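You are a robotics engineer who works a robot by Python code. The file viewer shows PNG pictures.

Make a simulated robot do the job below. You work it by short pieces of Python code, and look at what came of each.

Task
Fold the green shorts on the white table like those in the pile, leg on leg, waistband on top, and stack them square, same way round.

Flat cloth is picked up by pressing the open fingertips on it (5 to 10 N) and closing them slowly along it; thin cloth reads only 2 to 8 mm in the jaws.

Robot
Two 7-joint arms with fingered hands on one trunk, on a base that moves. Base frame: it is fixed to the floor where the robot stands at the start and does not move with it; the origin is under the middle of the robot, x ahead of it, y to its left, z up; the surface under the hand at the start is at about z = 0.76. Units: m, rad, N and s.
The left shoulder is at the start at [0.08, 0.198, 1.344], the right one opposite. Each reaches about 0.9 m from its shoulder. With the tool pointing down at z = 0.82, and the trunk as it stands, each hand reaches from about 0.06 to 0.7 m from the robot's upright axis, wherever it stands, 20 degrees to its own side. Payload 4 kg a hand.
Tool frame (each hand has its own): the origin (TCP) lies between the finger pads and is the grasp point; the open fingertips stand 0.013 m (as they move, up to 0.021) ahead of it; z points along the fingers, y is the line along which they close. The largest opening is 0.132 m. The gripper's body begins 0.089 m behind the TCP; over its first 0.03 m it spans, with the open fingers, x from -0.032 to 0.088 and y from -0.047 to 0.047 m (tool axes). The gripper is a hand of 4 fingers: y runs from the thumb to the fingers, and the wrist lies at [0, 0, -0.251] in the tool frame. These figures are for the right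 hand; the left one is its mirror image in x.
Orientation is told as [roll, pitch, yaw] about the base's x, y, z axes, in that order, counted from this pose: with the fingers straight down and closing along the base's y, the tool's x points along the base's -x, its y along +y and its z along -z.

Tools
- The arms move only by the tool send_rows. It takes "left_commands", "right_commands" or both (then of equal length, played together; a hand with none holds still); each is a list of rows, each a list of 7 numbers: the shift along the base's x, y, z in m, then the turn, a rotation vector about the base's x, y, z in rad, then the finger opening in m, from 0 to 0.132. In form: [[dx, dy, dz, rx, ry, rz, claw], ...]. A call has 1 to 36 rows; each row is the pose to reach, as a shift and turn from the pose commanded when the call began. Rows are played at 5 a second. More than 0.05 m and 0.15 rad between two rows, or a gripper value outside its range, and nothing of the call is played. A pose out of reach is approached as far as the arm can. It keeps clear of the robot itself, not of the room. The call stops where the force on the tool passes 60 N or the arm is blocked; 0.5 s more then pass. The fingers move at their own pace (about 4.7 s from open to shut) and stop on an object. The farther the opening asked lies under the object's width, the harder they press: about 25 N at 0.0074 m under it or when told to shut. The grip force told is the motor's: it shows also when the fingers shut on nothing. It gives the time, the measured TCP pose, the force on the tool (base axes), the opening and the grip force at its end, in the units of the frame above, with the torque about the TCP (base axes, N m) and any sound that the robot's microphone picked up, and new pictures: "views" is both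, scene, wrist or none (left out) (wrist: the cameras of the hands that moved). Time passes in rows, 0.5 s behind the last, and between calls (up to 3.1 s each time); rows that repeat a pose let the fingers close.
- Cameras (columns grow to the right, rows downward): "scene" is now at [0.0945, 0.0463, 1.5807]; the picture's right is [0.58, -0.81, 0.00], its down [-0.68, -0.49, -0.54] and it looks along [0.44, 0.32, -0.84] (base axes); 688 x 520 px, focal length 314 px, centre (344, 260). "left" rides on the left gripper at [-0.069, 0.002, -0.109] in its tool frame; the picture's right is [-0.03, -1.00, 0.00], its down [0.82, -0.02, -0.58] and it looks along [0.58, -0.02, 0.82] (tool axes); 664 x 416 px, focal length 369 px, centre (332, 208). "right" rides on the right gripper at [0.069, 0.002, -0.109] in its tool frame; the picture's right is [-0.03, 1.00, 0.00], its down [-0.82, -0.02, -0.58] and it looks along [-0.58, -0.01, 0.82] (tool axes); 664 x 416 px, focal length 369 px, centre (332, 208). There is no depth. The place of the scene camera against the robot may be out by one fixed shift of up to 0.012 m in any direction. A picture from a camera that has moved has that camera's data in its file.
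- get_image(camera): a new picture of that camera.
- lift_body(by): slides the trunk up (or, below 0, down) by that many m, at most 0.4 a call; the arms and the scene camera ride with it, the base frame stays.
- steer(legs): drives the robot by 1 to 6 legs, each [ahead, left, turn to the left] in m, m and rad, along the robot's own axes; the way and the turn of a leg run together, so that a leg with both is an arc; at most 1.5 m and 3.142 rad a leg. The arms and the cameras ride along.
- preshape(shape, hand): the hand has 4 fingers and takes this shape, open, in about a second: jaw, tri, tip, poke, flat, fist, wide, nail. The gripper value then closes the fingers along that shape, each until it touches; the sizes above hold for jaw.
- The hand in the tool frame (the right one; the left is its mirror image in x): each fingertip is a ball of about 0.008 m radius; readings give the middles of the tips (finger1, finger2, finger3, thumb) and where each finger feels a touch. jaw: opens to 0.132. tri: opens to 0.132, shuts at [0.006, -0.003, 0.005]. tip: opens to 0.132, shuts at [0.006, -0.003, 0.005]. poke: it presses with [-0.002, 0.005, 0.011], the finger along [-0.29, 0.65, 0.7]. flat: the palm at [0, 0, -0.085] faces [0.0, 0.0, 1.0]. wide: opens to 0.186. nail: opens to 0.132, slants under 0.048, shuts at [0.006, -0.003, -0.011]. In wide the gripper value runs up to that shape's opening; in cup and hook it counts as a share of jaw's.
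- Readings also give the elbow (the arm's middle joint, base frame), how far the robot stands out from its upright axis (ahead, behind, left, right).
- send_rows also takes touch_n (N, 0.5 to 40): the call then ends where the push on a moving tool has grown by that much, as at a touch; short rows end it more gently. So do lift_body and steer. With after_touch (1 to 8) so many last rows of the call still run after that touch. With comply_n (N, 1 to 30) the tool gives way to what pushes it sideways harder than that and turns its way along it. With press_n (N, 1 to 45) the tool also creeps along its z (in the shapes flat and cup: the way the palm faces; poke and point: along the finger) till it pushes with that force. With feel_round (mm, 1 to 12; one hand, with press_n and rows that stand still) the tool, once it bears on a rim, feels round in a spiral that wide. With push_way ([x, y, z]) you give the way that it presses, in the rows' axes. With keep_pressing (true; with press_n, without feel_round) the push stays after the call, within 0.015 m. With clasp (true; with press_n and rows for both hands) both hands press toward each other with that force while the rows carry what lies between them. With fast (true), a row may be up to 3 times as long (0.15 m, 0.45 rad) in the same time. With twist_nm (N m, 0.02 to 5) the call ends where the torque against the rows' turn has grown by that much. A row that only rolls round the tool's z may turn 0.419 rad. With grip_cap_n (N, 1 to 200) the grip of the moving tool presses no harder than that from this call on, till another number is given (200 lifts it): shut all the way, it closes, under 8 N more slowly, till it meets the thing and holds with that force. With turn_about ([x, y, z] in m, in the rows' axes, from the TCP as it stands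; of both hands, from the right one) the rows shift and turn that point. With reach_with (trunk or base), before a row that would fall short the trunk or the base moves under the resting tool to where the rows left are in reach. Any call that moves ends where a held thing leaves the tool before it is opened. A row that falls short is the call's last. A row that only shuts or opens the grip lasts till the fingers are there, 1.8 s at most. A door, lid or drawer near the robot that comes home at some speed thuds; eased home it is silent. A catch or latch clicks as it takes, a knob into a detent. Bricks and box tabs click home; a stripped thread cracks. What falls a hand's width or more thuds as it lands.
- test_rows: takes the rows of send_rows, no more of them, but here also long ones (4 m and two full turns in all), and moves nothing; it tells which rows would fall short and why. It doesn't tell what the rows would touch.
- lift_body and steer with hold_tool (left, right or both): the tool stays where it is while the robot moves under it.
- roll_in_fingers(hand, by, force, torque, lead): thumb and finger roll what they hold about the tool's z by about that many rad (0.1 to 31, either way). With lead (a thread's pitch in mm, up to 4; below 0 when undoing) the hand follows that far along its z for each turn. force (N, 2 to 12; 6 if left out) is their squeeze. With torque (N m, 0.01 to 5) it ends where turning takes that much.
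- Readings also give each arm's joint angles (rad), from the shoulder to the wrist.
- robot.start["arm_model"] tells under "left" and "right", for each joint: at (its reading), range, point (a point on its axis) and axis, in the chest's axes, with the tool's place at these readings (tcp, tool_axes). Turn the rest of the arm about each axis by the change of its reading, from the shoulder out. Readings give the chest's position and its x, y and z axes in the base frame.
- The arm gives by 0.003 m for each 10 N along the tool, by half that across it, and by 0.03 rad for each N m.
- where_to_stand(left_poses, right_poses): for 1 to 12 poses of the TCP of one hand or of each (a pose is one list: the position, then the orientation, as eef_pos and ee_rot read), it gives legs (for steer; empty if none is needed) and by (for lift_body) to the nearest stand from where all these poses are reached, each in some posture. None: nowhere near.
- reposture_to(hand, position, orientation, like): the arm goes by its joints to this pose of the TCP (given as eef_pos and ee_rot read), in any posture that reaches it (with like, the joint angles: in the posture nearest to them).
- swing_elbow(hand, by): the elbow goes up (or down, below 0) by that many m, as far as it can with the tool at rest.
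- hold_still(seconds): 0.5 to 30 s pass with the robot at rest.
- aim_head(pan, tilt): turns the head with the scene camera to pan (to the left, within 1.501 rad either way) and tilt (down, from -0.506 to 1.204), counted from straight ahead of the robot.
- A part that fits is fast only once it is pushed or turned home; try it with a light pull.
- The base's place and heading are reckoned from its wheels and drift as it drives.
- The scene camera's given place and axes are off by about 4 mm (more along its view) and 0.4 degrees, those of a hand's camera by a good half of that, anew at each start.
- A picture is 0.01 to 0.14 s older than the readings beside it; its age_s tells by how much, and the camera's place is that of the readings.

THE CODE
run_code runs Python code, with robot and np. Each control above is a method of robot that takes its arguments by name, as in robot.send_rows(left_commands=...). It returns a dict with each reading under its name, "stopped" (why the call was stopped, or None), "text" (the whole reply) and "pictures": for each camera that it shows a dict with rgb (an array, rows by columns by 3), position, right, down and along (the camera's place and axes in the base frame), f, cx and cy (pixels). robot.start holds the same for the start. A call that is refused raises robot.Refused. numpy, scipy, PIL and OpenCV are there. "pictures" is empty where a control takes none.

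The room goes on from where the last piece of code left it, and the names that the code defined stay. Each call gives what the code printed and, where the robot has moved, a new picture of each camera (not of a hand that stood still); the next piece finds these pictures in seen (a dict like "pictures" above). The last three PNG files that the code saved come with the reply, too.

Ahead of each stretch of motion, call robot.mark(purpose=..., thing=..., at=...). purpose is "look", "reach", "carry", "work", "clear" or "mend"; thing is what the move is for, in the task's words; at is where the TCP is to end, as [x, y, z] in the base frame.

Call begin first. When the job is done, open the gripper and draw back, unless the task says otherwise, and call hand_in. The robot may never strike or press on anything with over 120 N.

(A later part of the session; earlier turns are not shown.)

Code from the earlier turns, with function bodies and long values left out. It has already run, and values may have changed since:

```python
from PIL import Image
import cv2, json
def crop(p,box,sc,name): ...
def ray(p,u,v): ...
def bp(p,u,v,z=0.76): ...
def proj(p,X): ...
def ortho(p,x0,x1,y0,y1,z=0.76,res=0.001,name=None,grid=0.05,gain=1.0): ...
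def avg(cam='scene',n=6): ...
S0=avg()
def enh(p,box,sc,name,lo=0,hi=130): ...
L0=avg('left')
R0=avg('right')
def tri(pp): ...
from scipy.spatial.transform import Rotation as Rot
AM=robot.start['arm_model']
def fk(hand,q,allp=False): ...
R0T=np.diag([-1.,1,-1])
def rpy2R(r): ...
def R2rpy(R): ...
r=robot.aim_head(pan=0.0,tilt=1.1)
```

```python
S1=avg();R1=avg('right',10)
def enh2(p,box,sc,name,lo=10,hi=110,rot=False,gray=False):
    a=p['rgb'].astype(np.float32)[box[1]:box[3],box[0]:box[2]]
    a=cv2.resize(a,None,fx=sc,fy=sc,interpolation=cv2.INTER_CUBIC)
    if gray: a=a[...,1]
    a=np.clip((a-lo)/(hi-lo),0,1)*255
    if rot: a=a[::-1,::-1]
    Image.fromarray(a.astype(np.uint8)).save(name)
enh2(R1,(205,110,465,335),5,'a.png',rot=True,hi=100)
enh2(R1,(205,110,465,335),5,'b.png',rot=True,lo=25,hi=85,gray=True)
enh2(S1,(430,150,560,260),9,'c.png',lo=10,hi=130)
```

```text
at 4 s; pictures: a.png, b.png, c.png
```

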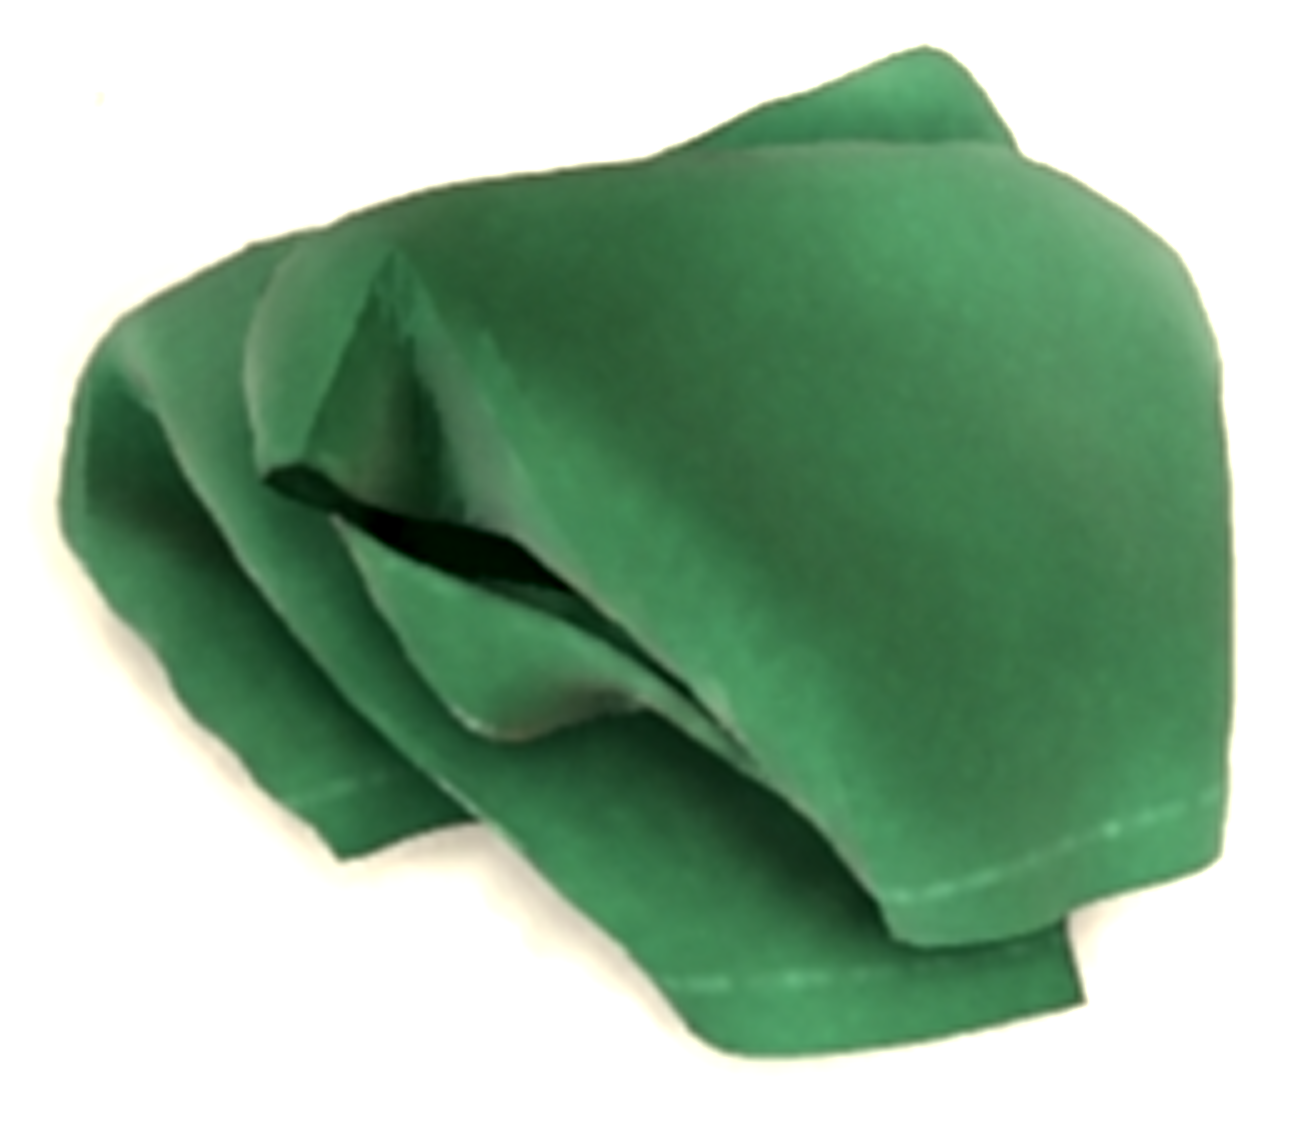

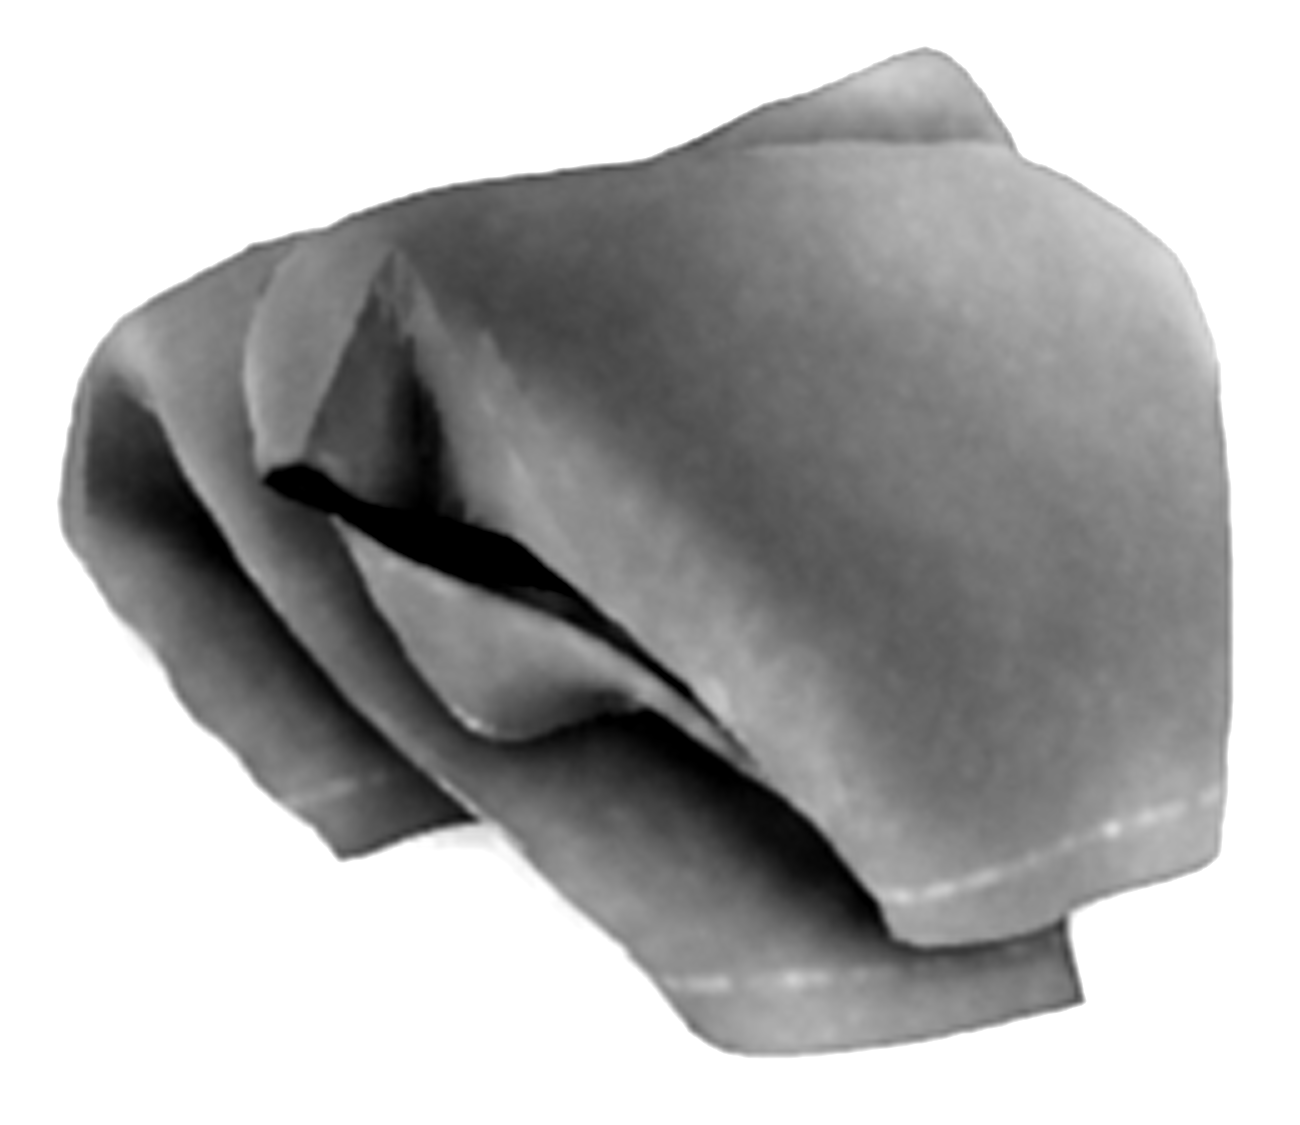

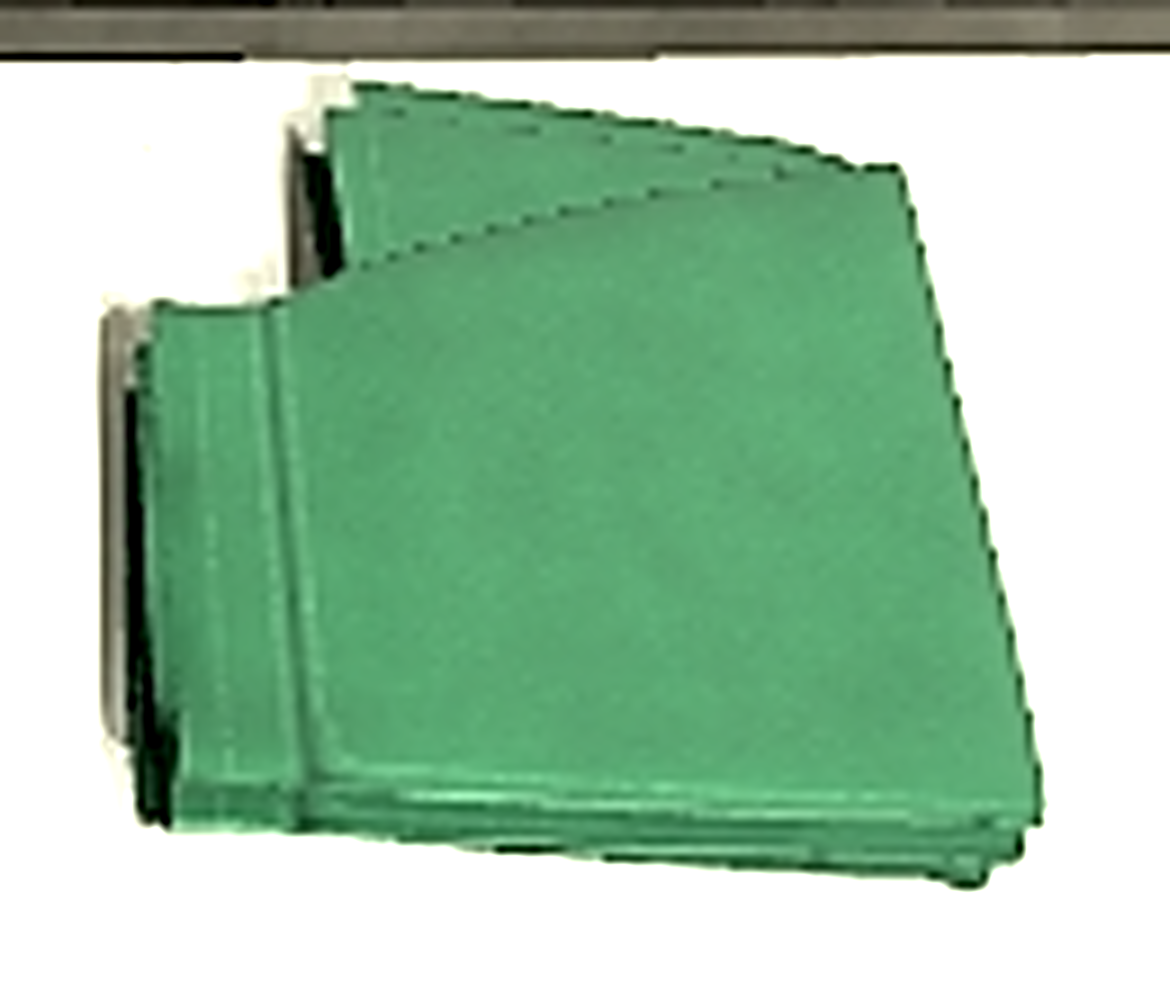

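```python
import time,os
print(os.cpu_count())
TH=0.216
RT=Rot.from_euler('z',TH).as_matrix()
def T2B(p): return RT@np.array(p,float)
def B2T(p): return RT.T@np.array(p,float)
def toT(p):
    q=dict(p)
    for k in ['position','right','down','along']: q[k]=B2T(p[k])
    return q
S0t,S1t,R0t,R1t=map(toT,(S0,S1,R0,R1))
for uv in [(203,158),(621,156),(200,402),(400,400),(570,398),(166,300),(685,275)]:
    print(uv,bp(S1t,*uv).round(3))
def r1(x,y): return (R1t,465-x/5-.5,335-y/5-.5)
def s0(x,y): return (S0t,330+x/11-.5,195+y/11-.5)
for n,a,b in [('low outer',(340,860),(235,590)),('low inner',(1085,1000),(695,858)),('up right',(1220,860),(855,808)),('up left',(890,935),(578,775)),('crotch',(265,480),(278,315)),('far tip',(930,47),(885,148)),('peak',(395,255),(405,195)),('inseam',(510,540),(430,405)),('flap',(490,740),(385,548))]:
    X,e=tri([r1(*a),s0(*b)]);print(n,X.round(3),e)
ortho(R1t,0.5,0.95,-0.05,0.4,z=0.77,res=0.0005,name='a.png',gain=2.2)
ortho(S1t,0.25,1.2,-0.9,0.75,z=0.79,res=0.00125,name='b.png',gain=1.3,grid=0.1)
print(B2T([0.1548,0.2193,0]),B2T(r['left_eef_pos']),B2T(r['right_eef_pos']),S1t['position'])
```

```text
2
(203, 158) [1.112 0.67  0.76 ]
(621, 156) [ 1.12  -0.786  0.76 ]
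(200, 402) [0.339 0.522 0.76 ]
(400, 400) [0.343 0.049 0.76 ]
(570, 398) [ 0.346 -0.354  0.76 ]
(166, 300) [0.593 0.666 0.76 ]
(685, 275) [ 0.666 -0.785  0.76 ]
low outer [0.612 0.223 0.8  ] [array([-0.7,  0.4]), array([-0.3,  0.1])]
low inner [0.597 0.082 0.769] [array([-1.1,  2.7]), array([-0.7,  0.7])]
up right [0.632 0.046 0.762] [array([-1. ,  4.1]), array([-0.9,  1.2])]
up left [0.609 0.119 0.772] [array([-0.7,  1.5]), array([-0.4,  0.4])]
crotch [0.734 0.257 0.764] [array([1.3, 0.8]), array([0.3, 0.4])]
far tip [0.806 0.099 0.832] [array([1.6, 2.5]), array([0.3, 1. ])]
peak [0.728 0.217 0.841] [array([2.2, 1.5]), array([0.5, 0.7])]
inseam [0.689 0.194 0.801] [array([0.6, 3.4]), array([-0.2,  1.1])]
flap [0.664 0.199 0.762] [array([-1.5,  3.1]), array([-0.9,  0.8])]
[0.19820416 0.18102663 0.        ] [0.61364063 0.61906745 0.9918    ] [0.51859662 0.16631692 0.9918    ] [0.30190329 0.18284361 1.5731    ]
at 4 s; pictures: a.png, b.png
```

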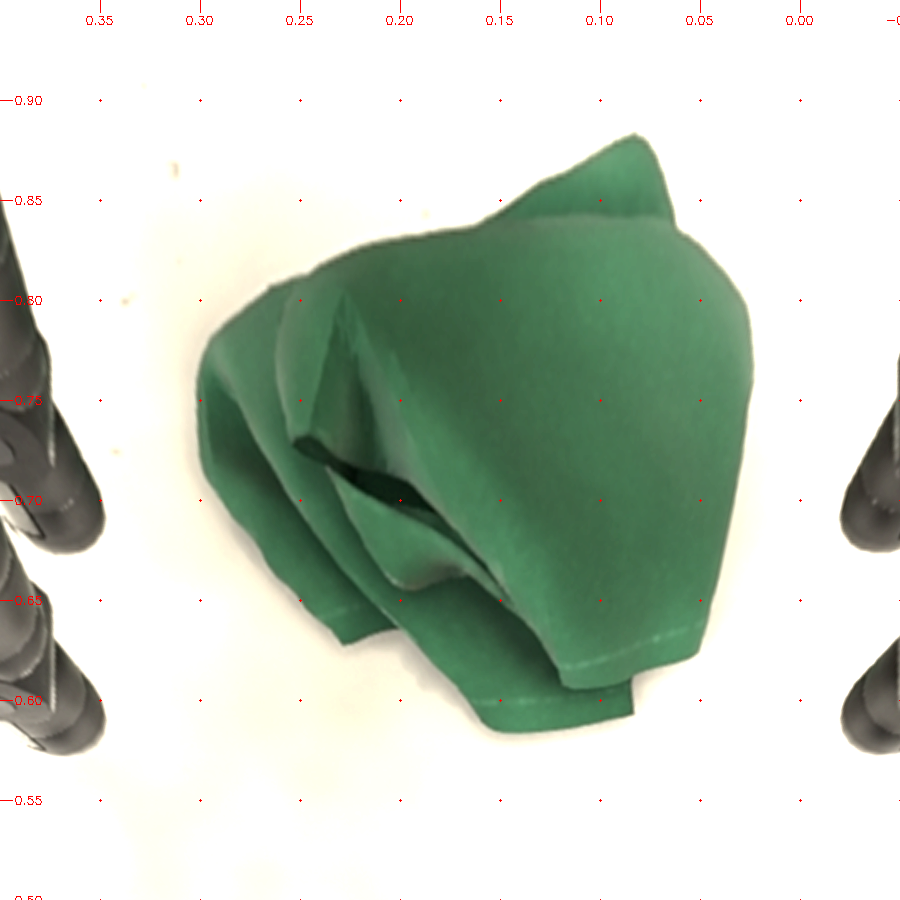

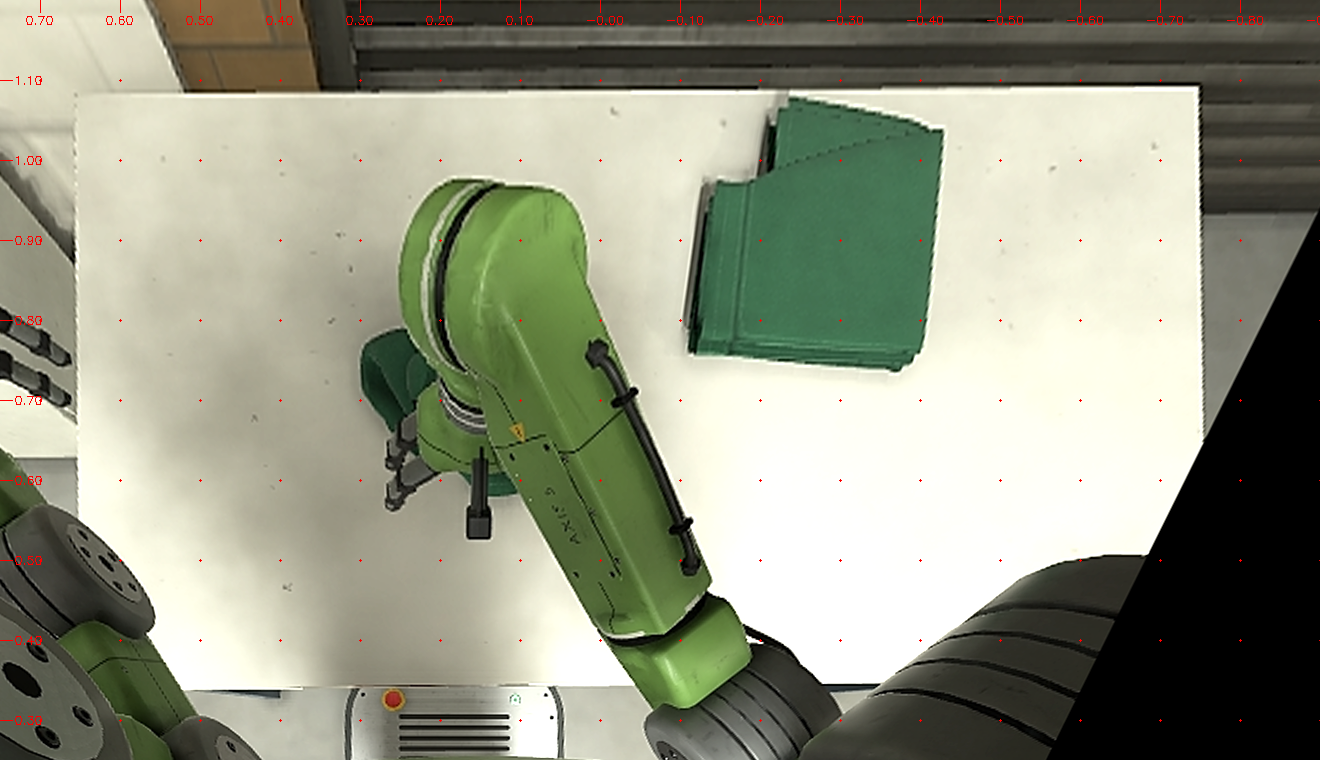

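```python
from scipy.interpolate import PchipInterpolator, CubicSpline
ST={'r':r}
D=np.pi/180
def ori(yaw,tilt=0,tdir=0):
    # yaw about vertical (deg, table frame), then fingers lean by tilt toward direction tdir
    ax=np.array([np.sin(tdir*D),-np.cos(tdir*D),0])
    return Rot.from_rotvec(ax*tilt*D).as_matrix()@Rot.from_euler('z',yaw*D).as_matrix()@R0T
def cur(h):
    r=ST['r'];return B2T(r[h+'_eef_pos']),RT.T@rpy2R(r[h+'_ee_rot']),r[h+'_grip_width']
CL={'left':0.132,'right':0.132}
def path(h,wps,n=None,ease=True):
    # wps: list of (row index, pos, R or None, claw or None)
    p0,R0_,_=cur(h);ts=[0];P=[p0];Rs=[R0_];C=[CL[h]]
    for t,p,R,c in wps:
        ts.append(t);P.append(P[-1] if p is None else np.array(p,float));Rs.append(Rs[-1] if R is None else R);C.append(C[-1] if c is None else c)
    ts=np.array(ts,float);N=int(ts[-1]);tt=np.arange(1,N+1).astype(float)
    Q=np.array([Rot.from_matrix(R).as_quat() for R in Rs])
    for i in range(1,len(Q)):
        if Q[i]@Q[i-1]<0:Q[i]*=-1
    def ip(V):
        V=np.array(V)
        if ease:
            t2=np.r_[ts[0]-1,ts,ts[-1]+1];V2=np.concatenate([V[:1],V,V[-1:]])
            f=PchipInterpolator(t2,V2)(tt)
            lin=np.array([np.interp(tt,ts,V[:,k]) for k in range(V.shape[1])]).T
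            return 0.7*f+0.3*lin
        return np.array([np.interp(tt,ts,V[:,k]) for k in range(V.shape[1])]).T
    Pp=ip(P);Qq=ip(Q);Cc=np.interp(tt,ts,C)
    rows=[]
    for p,q,c in zip(Pp,Qq,Cc):
        R=Rot.from_quat(q/np.linalg.norm(q)).as_matrix()
        rv=Rot.from_matrix(R@R0_.T).as_rotvec()
        rows.append([*T2B(p-p0),*T2B(rv),float(c)])
    rows=np.array(rows)
    if n and n>len(rows): rows=np.vstack([rows]+[rows[-1:]]*(n-len(rows)))
    return rows
def chk(rows):
    a=np.vstack([np.zeros(7),rows]);dp=np.linalg.norm(np.diff(a[:,:3],axis=0),axis=1).max()
    R=Rot.from_rotvec(a[:,3:6]);dr=(R[1:]*R[:-1].inv()).magnitude().max();return round(dp,3),round(dr,3)
def show(r):
    print('t',r['time_s'],'stopped',r['stopped'])
    for h in ['left','right']:
        R=RT.T@rpy2R(r[h+'_ee_rot'])
        print(h,B2T(r[h+'_eef_pos']).round(4),'z',R[:,2].round(2),'y',R[:,1].round(2),'F',B2T(r[h+'_ft_force']).round(1),'w',r[h+'_grip_width'],'g',r[h+'_grip_force'],'q',r[h+'_joint angles'])
    print('chest',B2T(r['chest position']).round(3),'head',r['robot x, y, heading'])
    known=('time_s','left_eef','left_ee_','left_ft','left_wrist','left_grip','left_shape','left_fingertips','left_joint','left_elbow','right_eef','right_ee_','right_ft','right_wrist','right_grip','right_shape','right_fingertips','right_joint','right_elbow','trunk travel','robot x','stands out','chest','head pan')
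    for l in r['text'].split('\n'):
        if not l.startswith(known):print('  >',l)
def go(L=None,R=None,test=False,**kw):
    n=max([int(w[-1][0]) for w in (L,R) if w]);a={}
    ease=kw.pop('ease',True)
    if L:a['left_commands']=path('left',L,n,ease)
    if R:a['right_commands']=path('right',R,n,ease)
    print({k:chk(v) for k,v in a.items()})
    al={k:v.round(5).tolist() for k,v in a.items()}
    if test:
        t=robot.test_rows(**al);print(t['text']);return t
    r=robot.send_rows(**al,**kw);ST['r']=r
    for k,v in a.items():CL[k.split('_')[0]]=v[-1,6]
    show(r);return r
def mark(purpose,thing,at): robot.mark(purpose=purpose,thing=thing,at=T2B(at).round(3).tolist())
def av(c,n=5): return toT(avg(c,n))
Lw=[(10,[0.645,0.33,0.93],ori(-42),0.075),(16,[0.668,0.26,0.85],ori(-51),0.055)]
Rw=[(8,[0.59,0.06,0.95],ori(-5),0.085),(16,[0.655,0.045,0.86],ori(-8),0.06)]
go(Lw,Rw,test=True);
```

```text
{'left_commands': (np.float64(0.037), np.float64(0.094)), 'right_commands': (np.float64(0.021), np.float64(0.013))}
every row is in reach
left fingertips at the last pose, as now bent (base frame): [[0.656, 0.443, 0.846], [0.628, 0.465, 0.846], [0.536, 0.349, 0.846], [0.564, 0.327, 0.846]]
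right fingertips at the last pose, as now bent (base frame): [[0.606, 0.256, 0.856], [0.642, 0.258, 0.856], [0.653, 0.111, 0.856], [0.617, 0.108, 0.856]]
at 4 s; pictures: scene
```

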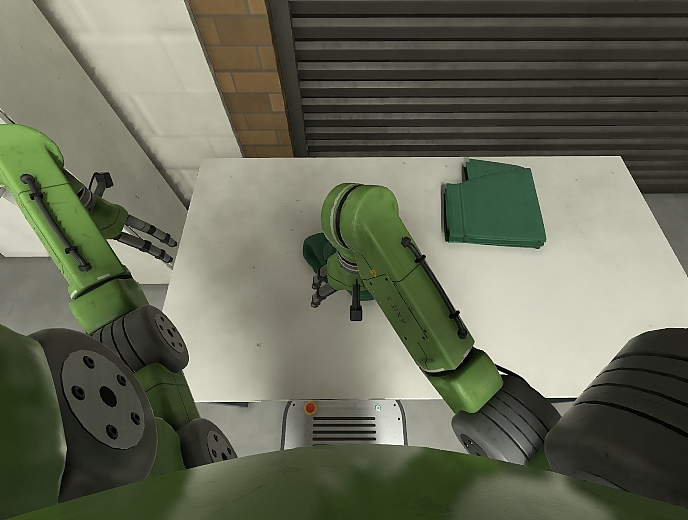

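```python
mark('reach','hems of the green shorts',[0.668,0.26,0.86])
Lw=[(10,[0.645,0.33,0.94],ori(-42),0.075),(16,[0.668,0.26,0.86],ori(-51),0.055)]
r=go(Lw,Rw)
L2,R2,S2=av('left'),av('right'),av('scene')
enh2(L2,(0,0,664,416),2,'a.png',lo=5,hi=130)
enh2(R2,(0,0,664,416),2,'b.png',lo=5,hi=130,rot=True)
```

```text
{'left_commands': (np.float64(0.037), np.float64(0.094)), 'right_commands': (np.float64(0.021), np.float64(0.013))}
t 7.8 stopped None
left [0.6681 0.2588 0.8601] z [ 0. -0. -1.] y [0.78 0.63 0.  ] F [0.7 1.8 0.1] w 0.0538 g 0.0 q [-0.3, -0.307, 1.126, 0.935, 0.763, -2.178, 1.747]
right [0.6549 0.0433 0.8599] z [ 0.  0. -1.] y [0.14 0.99 0.  ] F [-0.4  1.3  0. ] w 0.0588 g 0.0 q [-0.159, -0.407, 1.121, 1.066, 2.351, 2.224, 1.073]
chest [0.203 0.181 1.341] head [0.1548, 0.2193, 0.216]
  > left joints allow a turn about the tool's z of: [5.061, -1.396]
  > right joints allow a turn about the tool's z of: [2.094, -4.189]
at 8 s; pictures: scene, right, left, a.png, b.png
```

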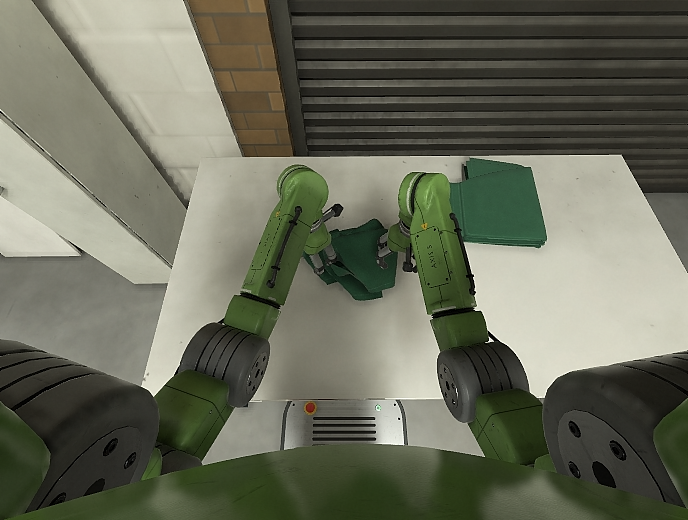

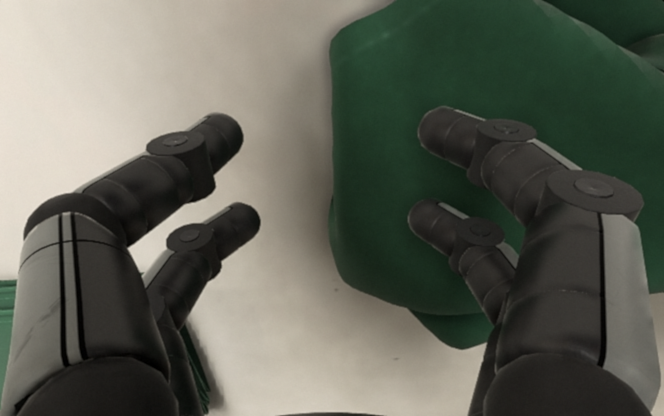

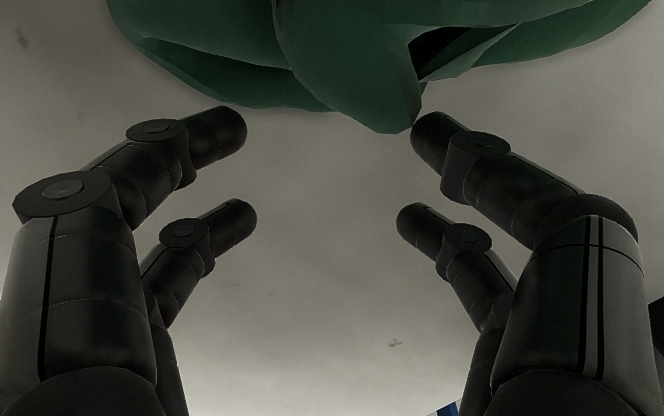

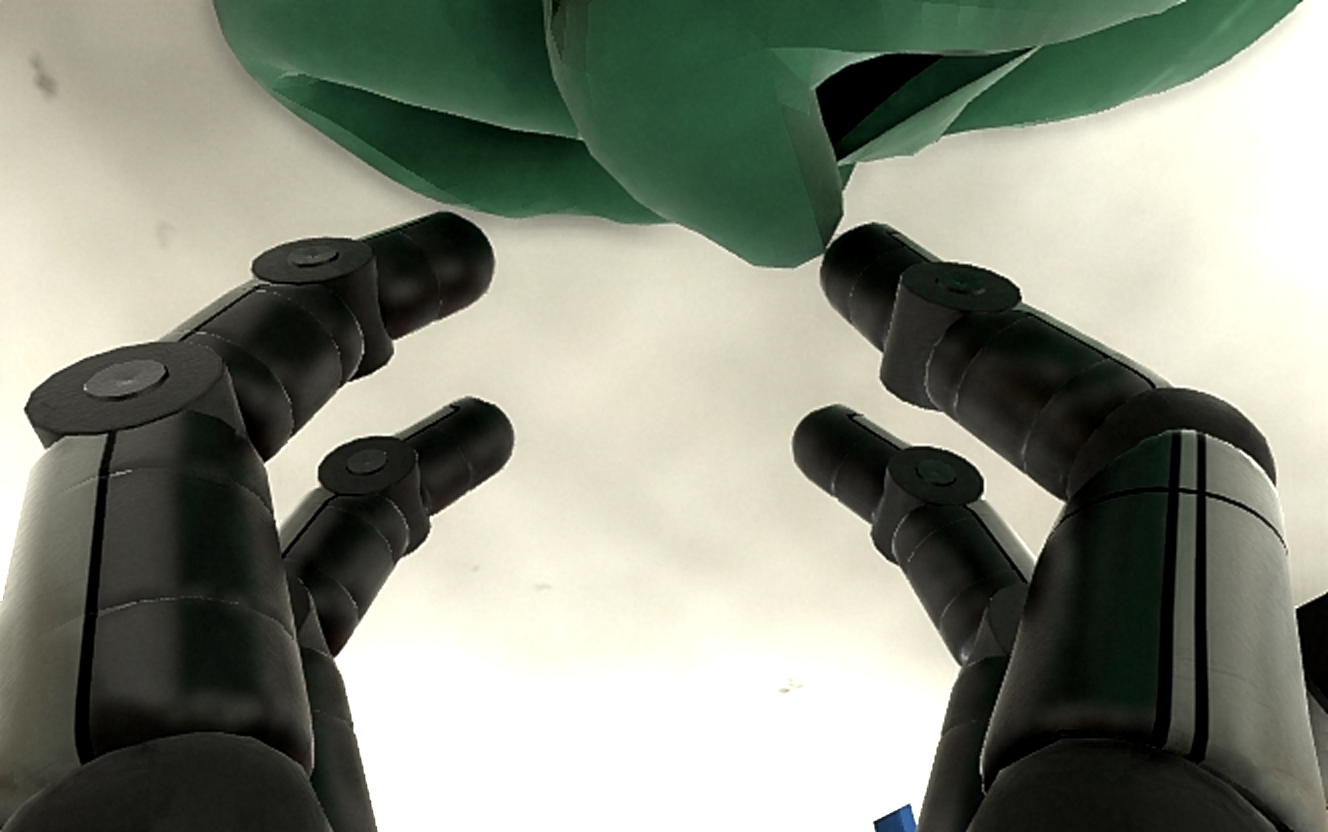

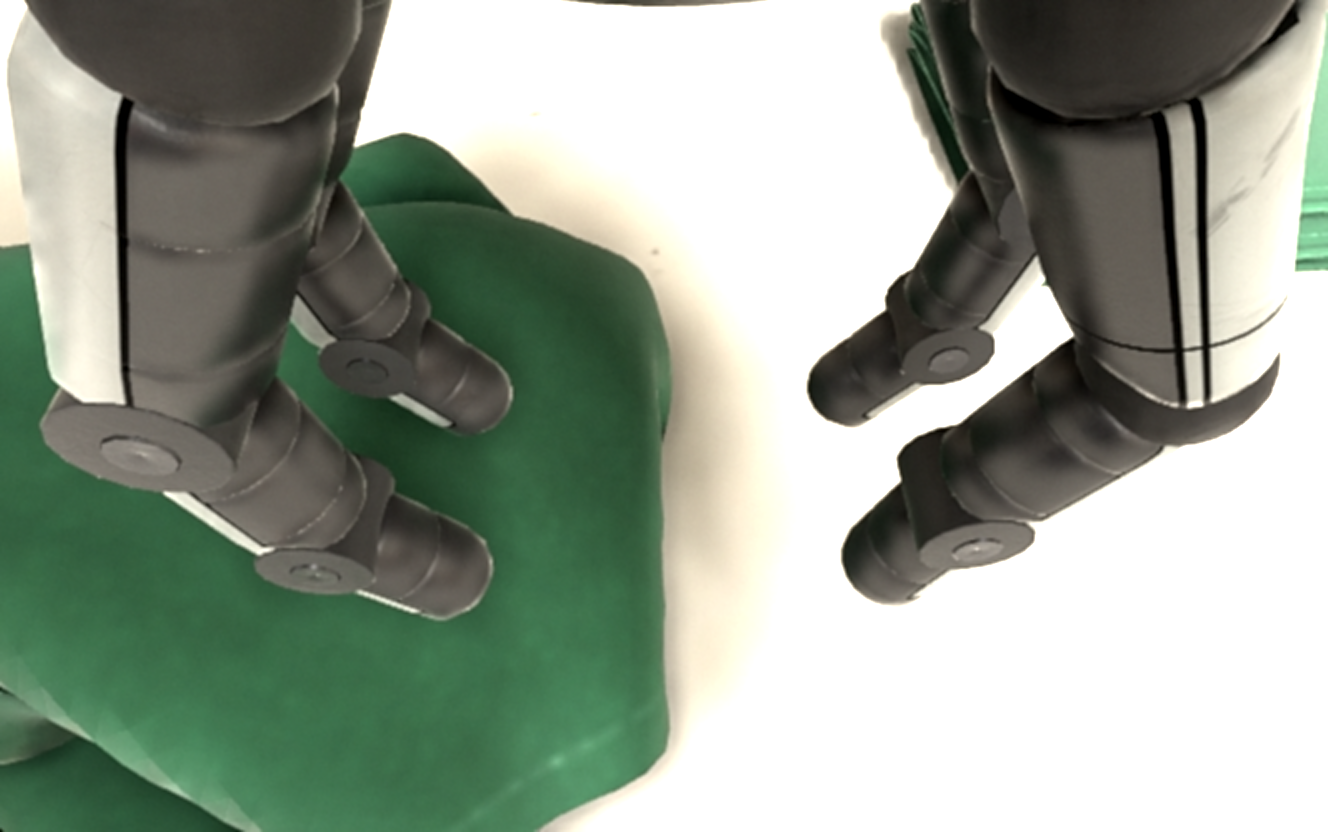

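```python
print('crotch',tri([r1(265,480),(L2,411,124)]))
print('up right',tri([r1(1220,860),(R2,331,42)]))
print('spot',tri([(L2,394,343),(S2,260,345)]))
def tips(p,R,w):
    return [np.array(p)+R@np.array([sx*0.018,sy*(w/2+0.008),0.005]) for sx in(1,-1) for sy in (1,-1)]
def over(p,pts,name,sc=2,hi=130,rot=False):
    a=np.clip((cv2.resize(p['rgb'].astype(np.float32),None,fx=sc,fy=sc,interpolation=cv2.INTER_CUBIC)-5)/(hi-5),0,1)*255
    a=np.ascontiguousarray(a.astype(np.uint8))
    for X in pts:
        u=(proj(p,X)+.5)*sc;dd=(np.array(X)-p['position'])@p['along']
        cv2.circle(a,(int(u[0]),int(u[1])),int(0.008*p['f']/dd*sc),(255,0,0),1)
    if rot:a=a[::-1,::-1]
    Image.fromarray(a).save(name)
pl=tips([0.668,0.259,0.773],ori(-51),0.055);pr=tips([0.655,0.043,0.773],ori(-8),0.06)
over(L2,pl+tips(*cur('left')),'a.png');over(R2,pr+tips(*cur('right')),'b.png',rot=True);over(R1t,pl+pr,'c.png',rot=True)
print(r['left_fingertips'])
```

```text
crotch (array([0.66021272, 0.22957255, 0.84985443]), [array([-4. , -0.2]), array([-6.5,  8.3])])
up right (array([0.62686264, 0.04865161, 0.76272796]), [array([-0.2, -0.2]), array([0.4, 0.3])])
spot (array([0.47184299, 0.39622444, 0.75937835]), [array([ 1.9, -1.1]), array([-0.7, -0.4])])
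[[-0.0179, 0.0351, 0.0062], [0.0179, 0.0351, 0.0068], [0.0178, -0.0354, 0.0061], [-0.0178, -0.0352, 0.0047]]
at 8 s; pictures: a.png, b.png, c.png
```

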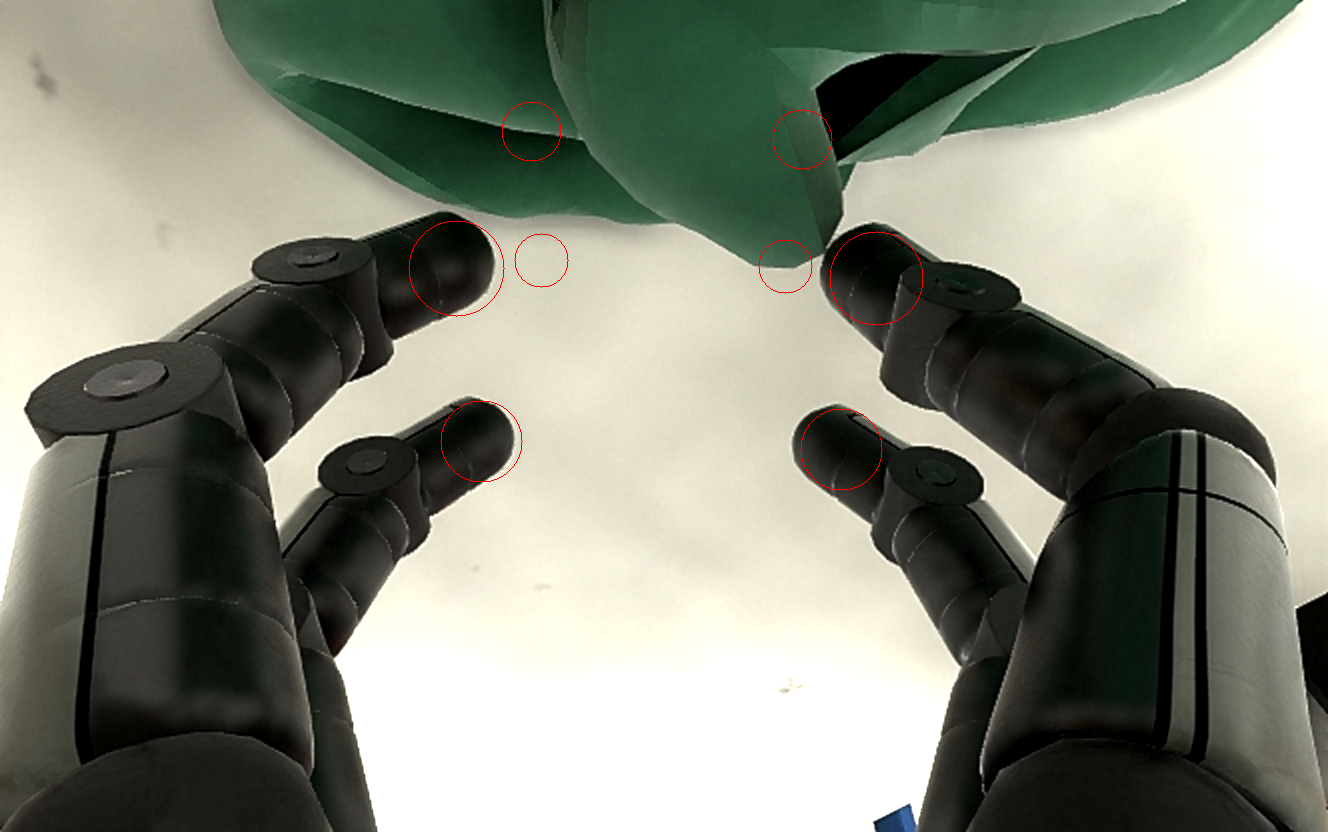

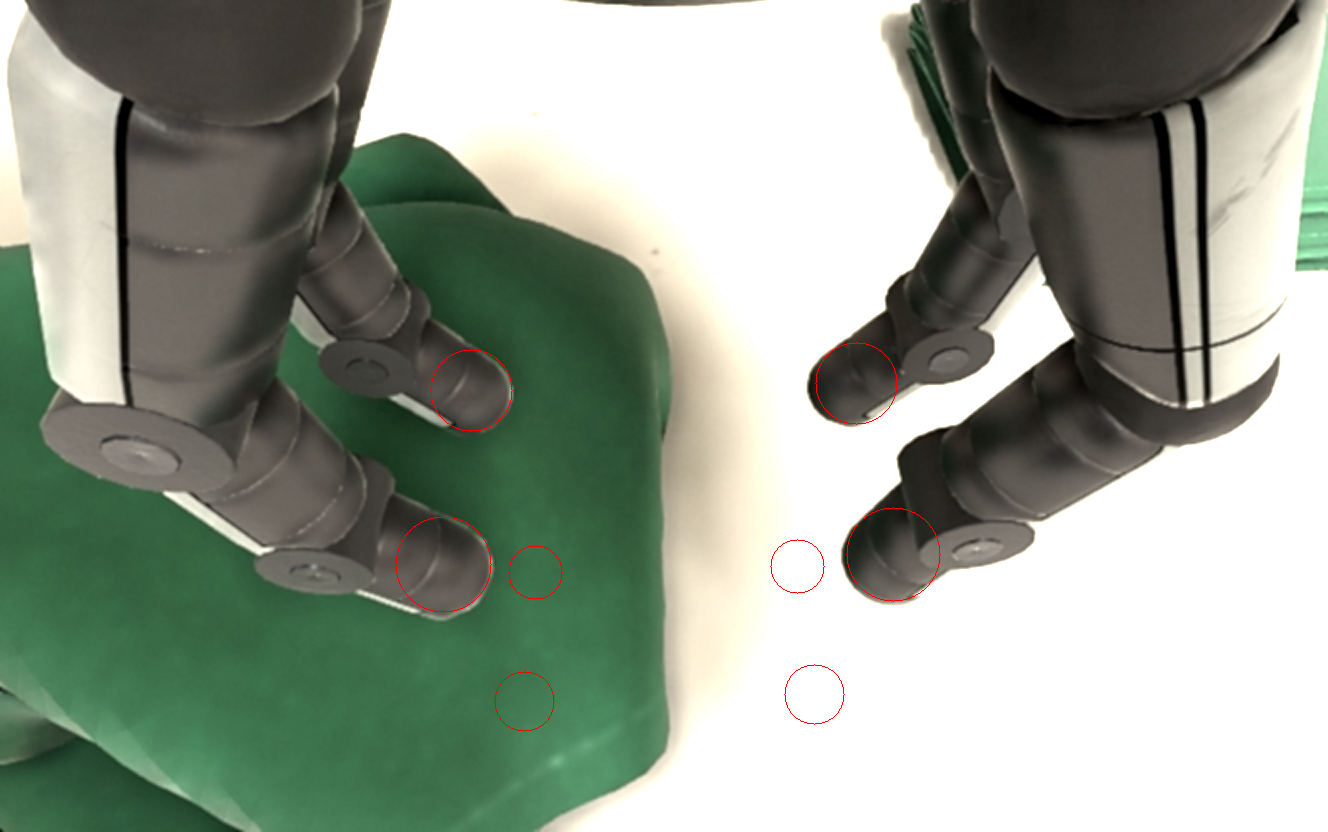

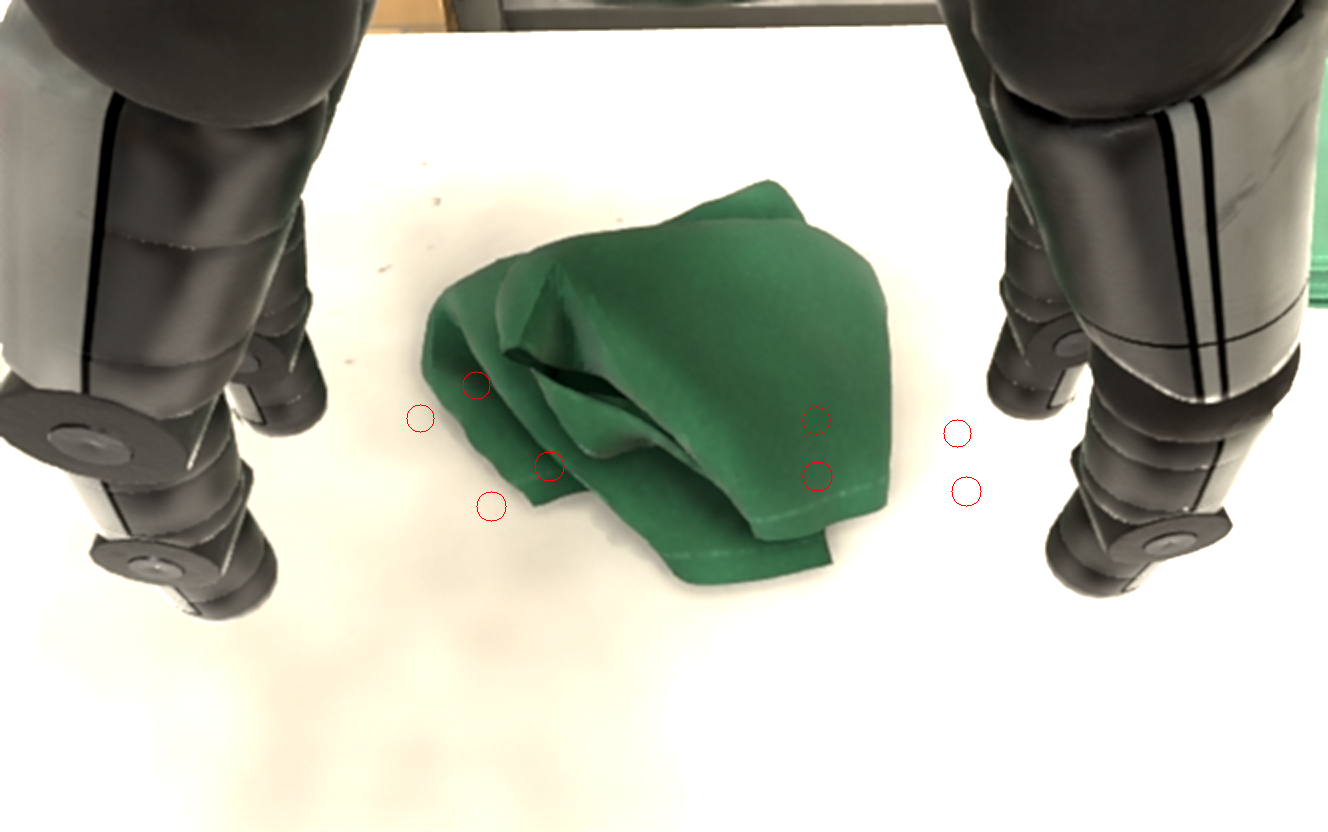

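```python
mark('reach','hems of the green shorts',[0.663,0.265,0.775])
r=go([(2,[0.66,0.269,0.845],None,None),(6,[0.663,0.265,0.785],None,None)],[(6,[0.655,0.047,0.787],None,0.04)])
r=go([(5,None,None,None)],[(5,None,None,None)],press_n=7)
```

```text
{'left_commands': (np.float64(0.019), np.float64(0.0)), 'right_commands': (np.float64(0.016), np.float64(0.0))}
t 10.2 stopped None
left [0.6621 0.2657 0.786 ] z [ 0.  0. -1.] y [0.78 0.63 0.  ] F [ 1.1  1.4 -0.2] w 0.0538 g 0.1 q [-0.288, -0.255, 0.925, 0.92, 0.627, -1.934, 1.6]
right [0.6557 0.0476 0.7892] z [ 0.01  0.01 -1.  ] y [0.14 0.99 0.01] F [-1.6 -0.8  5.2] w 0.0398 g 0.0 q [-0.168, -0.316, 0.908, 1.033, 2.498, 1.976, 1.225]
chest [0.202 0.181 1.34 ] head [0.1548, 0.2193, 0.216]
  > left joints allow a turn about the tool's z of: [4.712, -1.396]
  > right joints allow a turn about the tool's z of: [1.745, -4.363]
{'left_commands': (np.float64(0.0), np.float64(0.0)), 'right_commands': (np.float64(0.0), np.float64(0.0))}
t 11.9 stopped None
left [0.6624 0.2654 0.7758] z [ 0.01  0.   -1.  ] y [0.78 0.63 0.01] F [-1.   1.9  5.4] w 0.0543 g 0.1 q [-0.29, -0.241, 0.895, 0.911, 0.604, -1.892, 1.58]
right [0.6552 0.0475 0.7877] z [ 0.01  0.01 -1.  ] y [0.14 0.99 0.01] F [-1.6 -0.7  6. ] w 0.0398 g 0.1 q [-0.168, -0.316, 0.902, 1.033, 2.501, 1.969, 1.229]
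chest [0.202 0.181 1.34 ] head [0.1548, 0.2193, 0.216]
  > left_mean force: [0.57, 1.17, 2.0]
  > right_mean force: [-1.21, -1.03, 5.59]
  > left joints allow a turn about the tool's z of: [4.712, -1.396]
  > right joints allow a turn about the tool's z of: [1.745, -4.363]
at 12 s; pictures: scene, right, left
```

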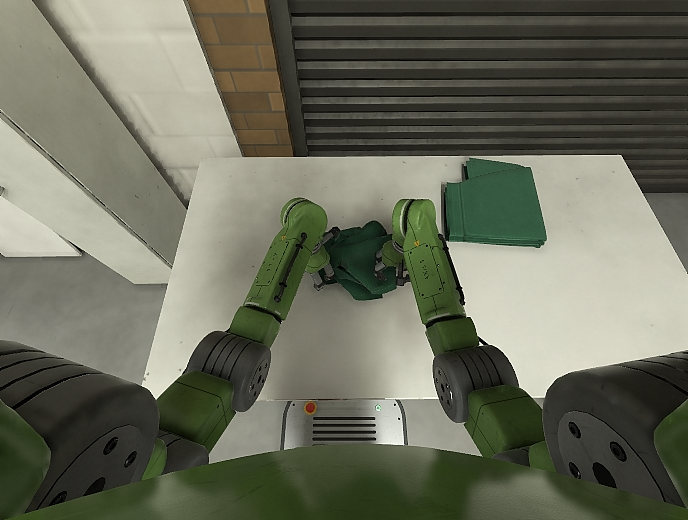

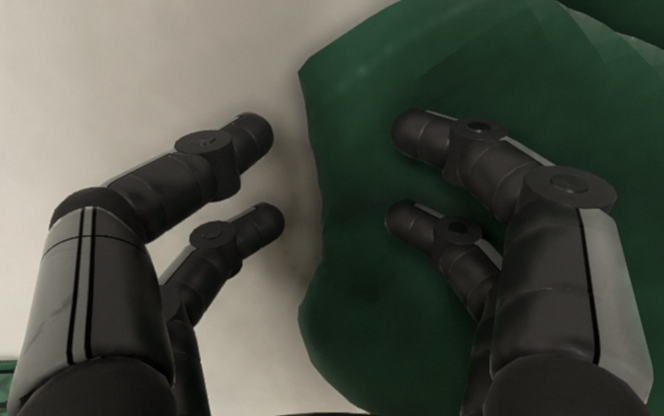

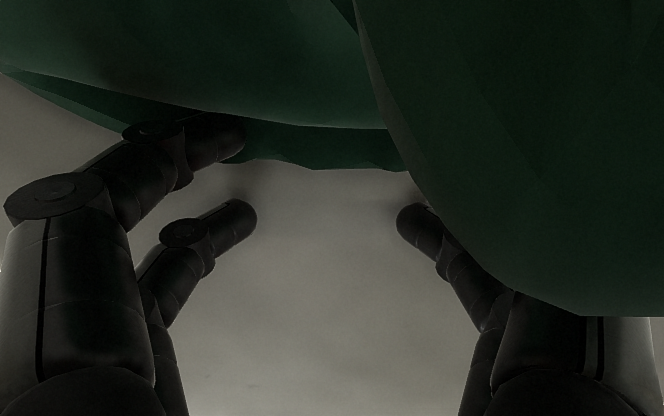

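```python
mark('work','hems of the green shorts',[0.663,0.265,0.775])
r=go([(10,None,None,0.0),(13,None,None,0.0)],[(10,None,None,0.0),(13,None,None,0.0)],press_n=7)
L2,R2=av('left',3),av('right',3)
enh2(L2,(0,0,664,416),2,'a.png',lo=0,hi=90)
```

```text
{'left_commands': (np.float64(0.0), np.float64(0.0)), 'right_commands': (np.float64(0.0), np.float64(0.0))}
t 18.4 stopped None
left [0.6627 0.265  0.7737] z [ 0.01 -0.   -1.  ] y [0.78 0.63 0.  ] F [ 0.  -0.9  7.3] w 0.0083 g 25.5 q [-0.286, -0.236, 0.888, 0.902, 0.604, -1.881, 1.571]
right [0.6548 0.0482 0.7755] z [ 0.  0. -1.] y [0.14 0.99 0.  ] F [-2.1  0.7  7.6] w 0.0055 g 25.0 q [-0.169, -0.291, 0.864, 1.016, 2.52, 1.93, 1.251]
chest [0.201 0.181 1.34 ] head [0.1548, 0.2193, 0.216]
  > left_mean force: [0.28, 1.02, 6.61]
  > right_mean force: [-1.31, 0.64, 5.16]
  > left joints allow a turn about the tool's z of: [4.538, -1.396]
  > right joints allow a turn about the tool's z of: [1.745, -4.363]
at 18 s; pictures: scene, right, left, a.png
```

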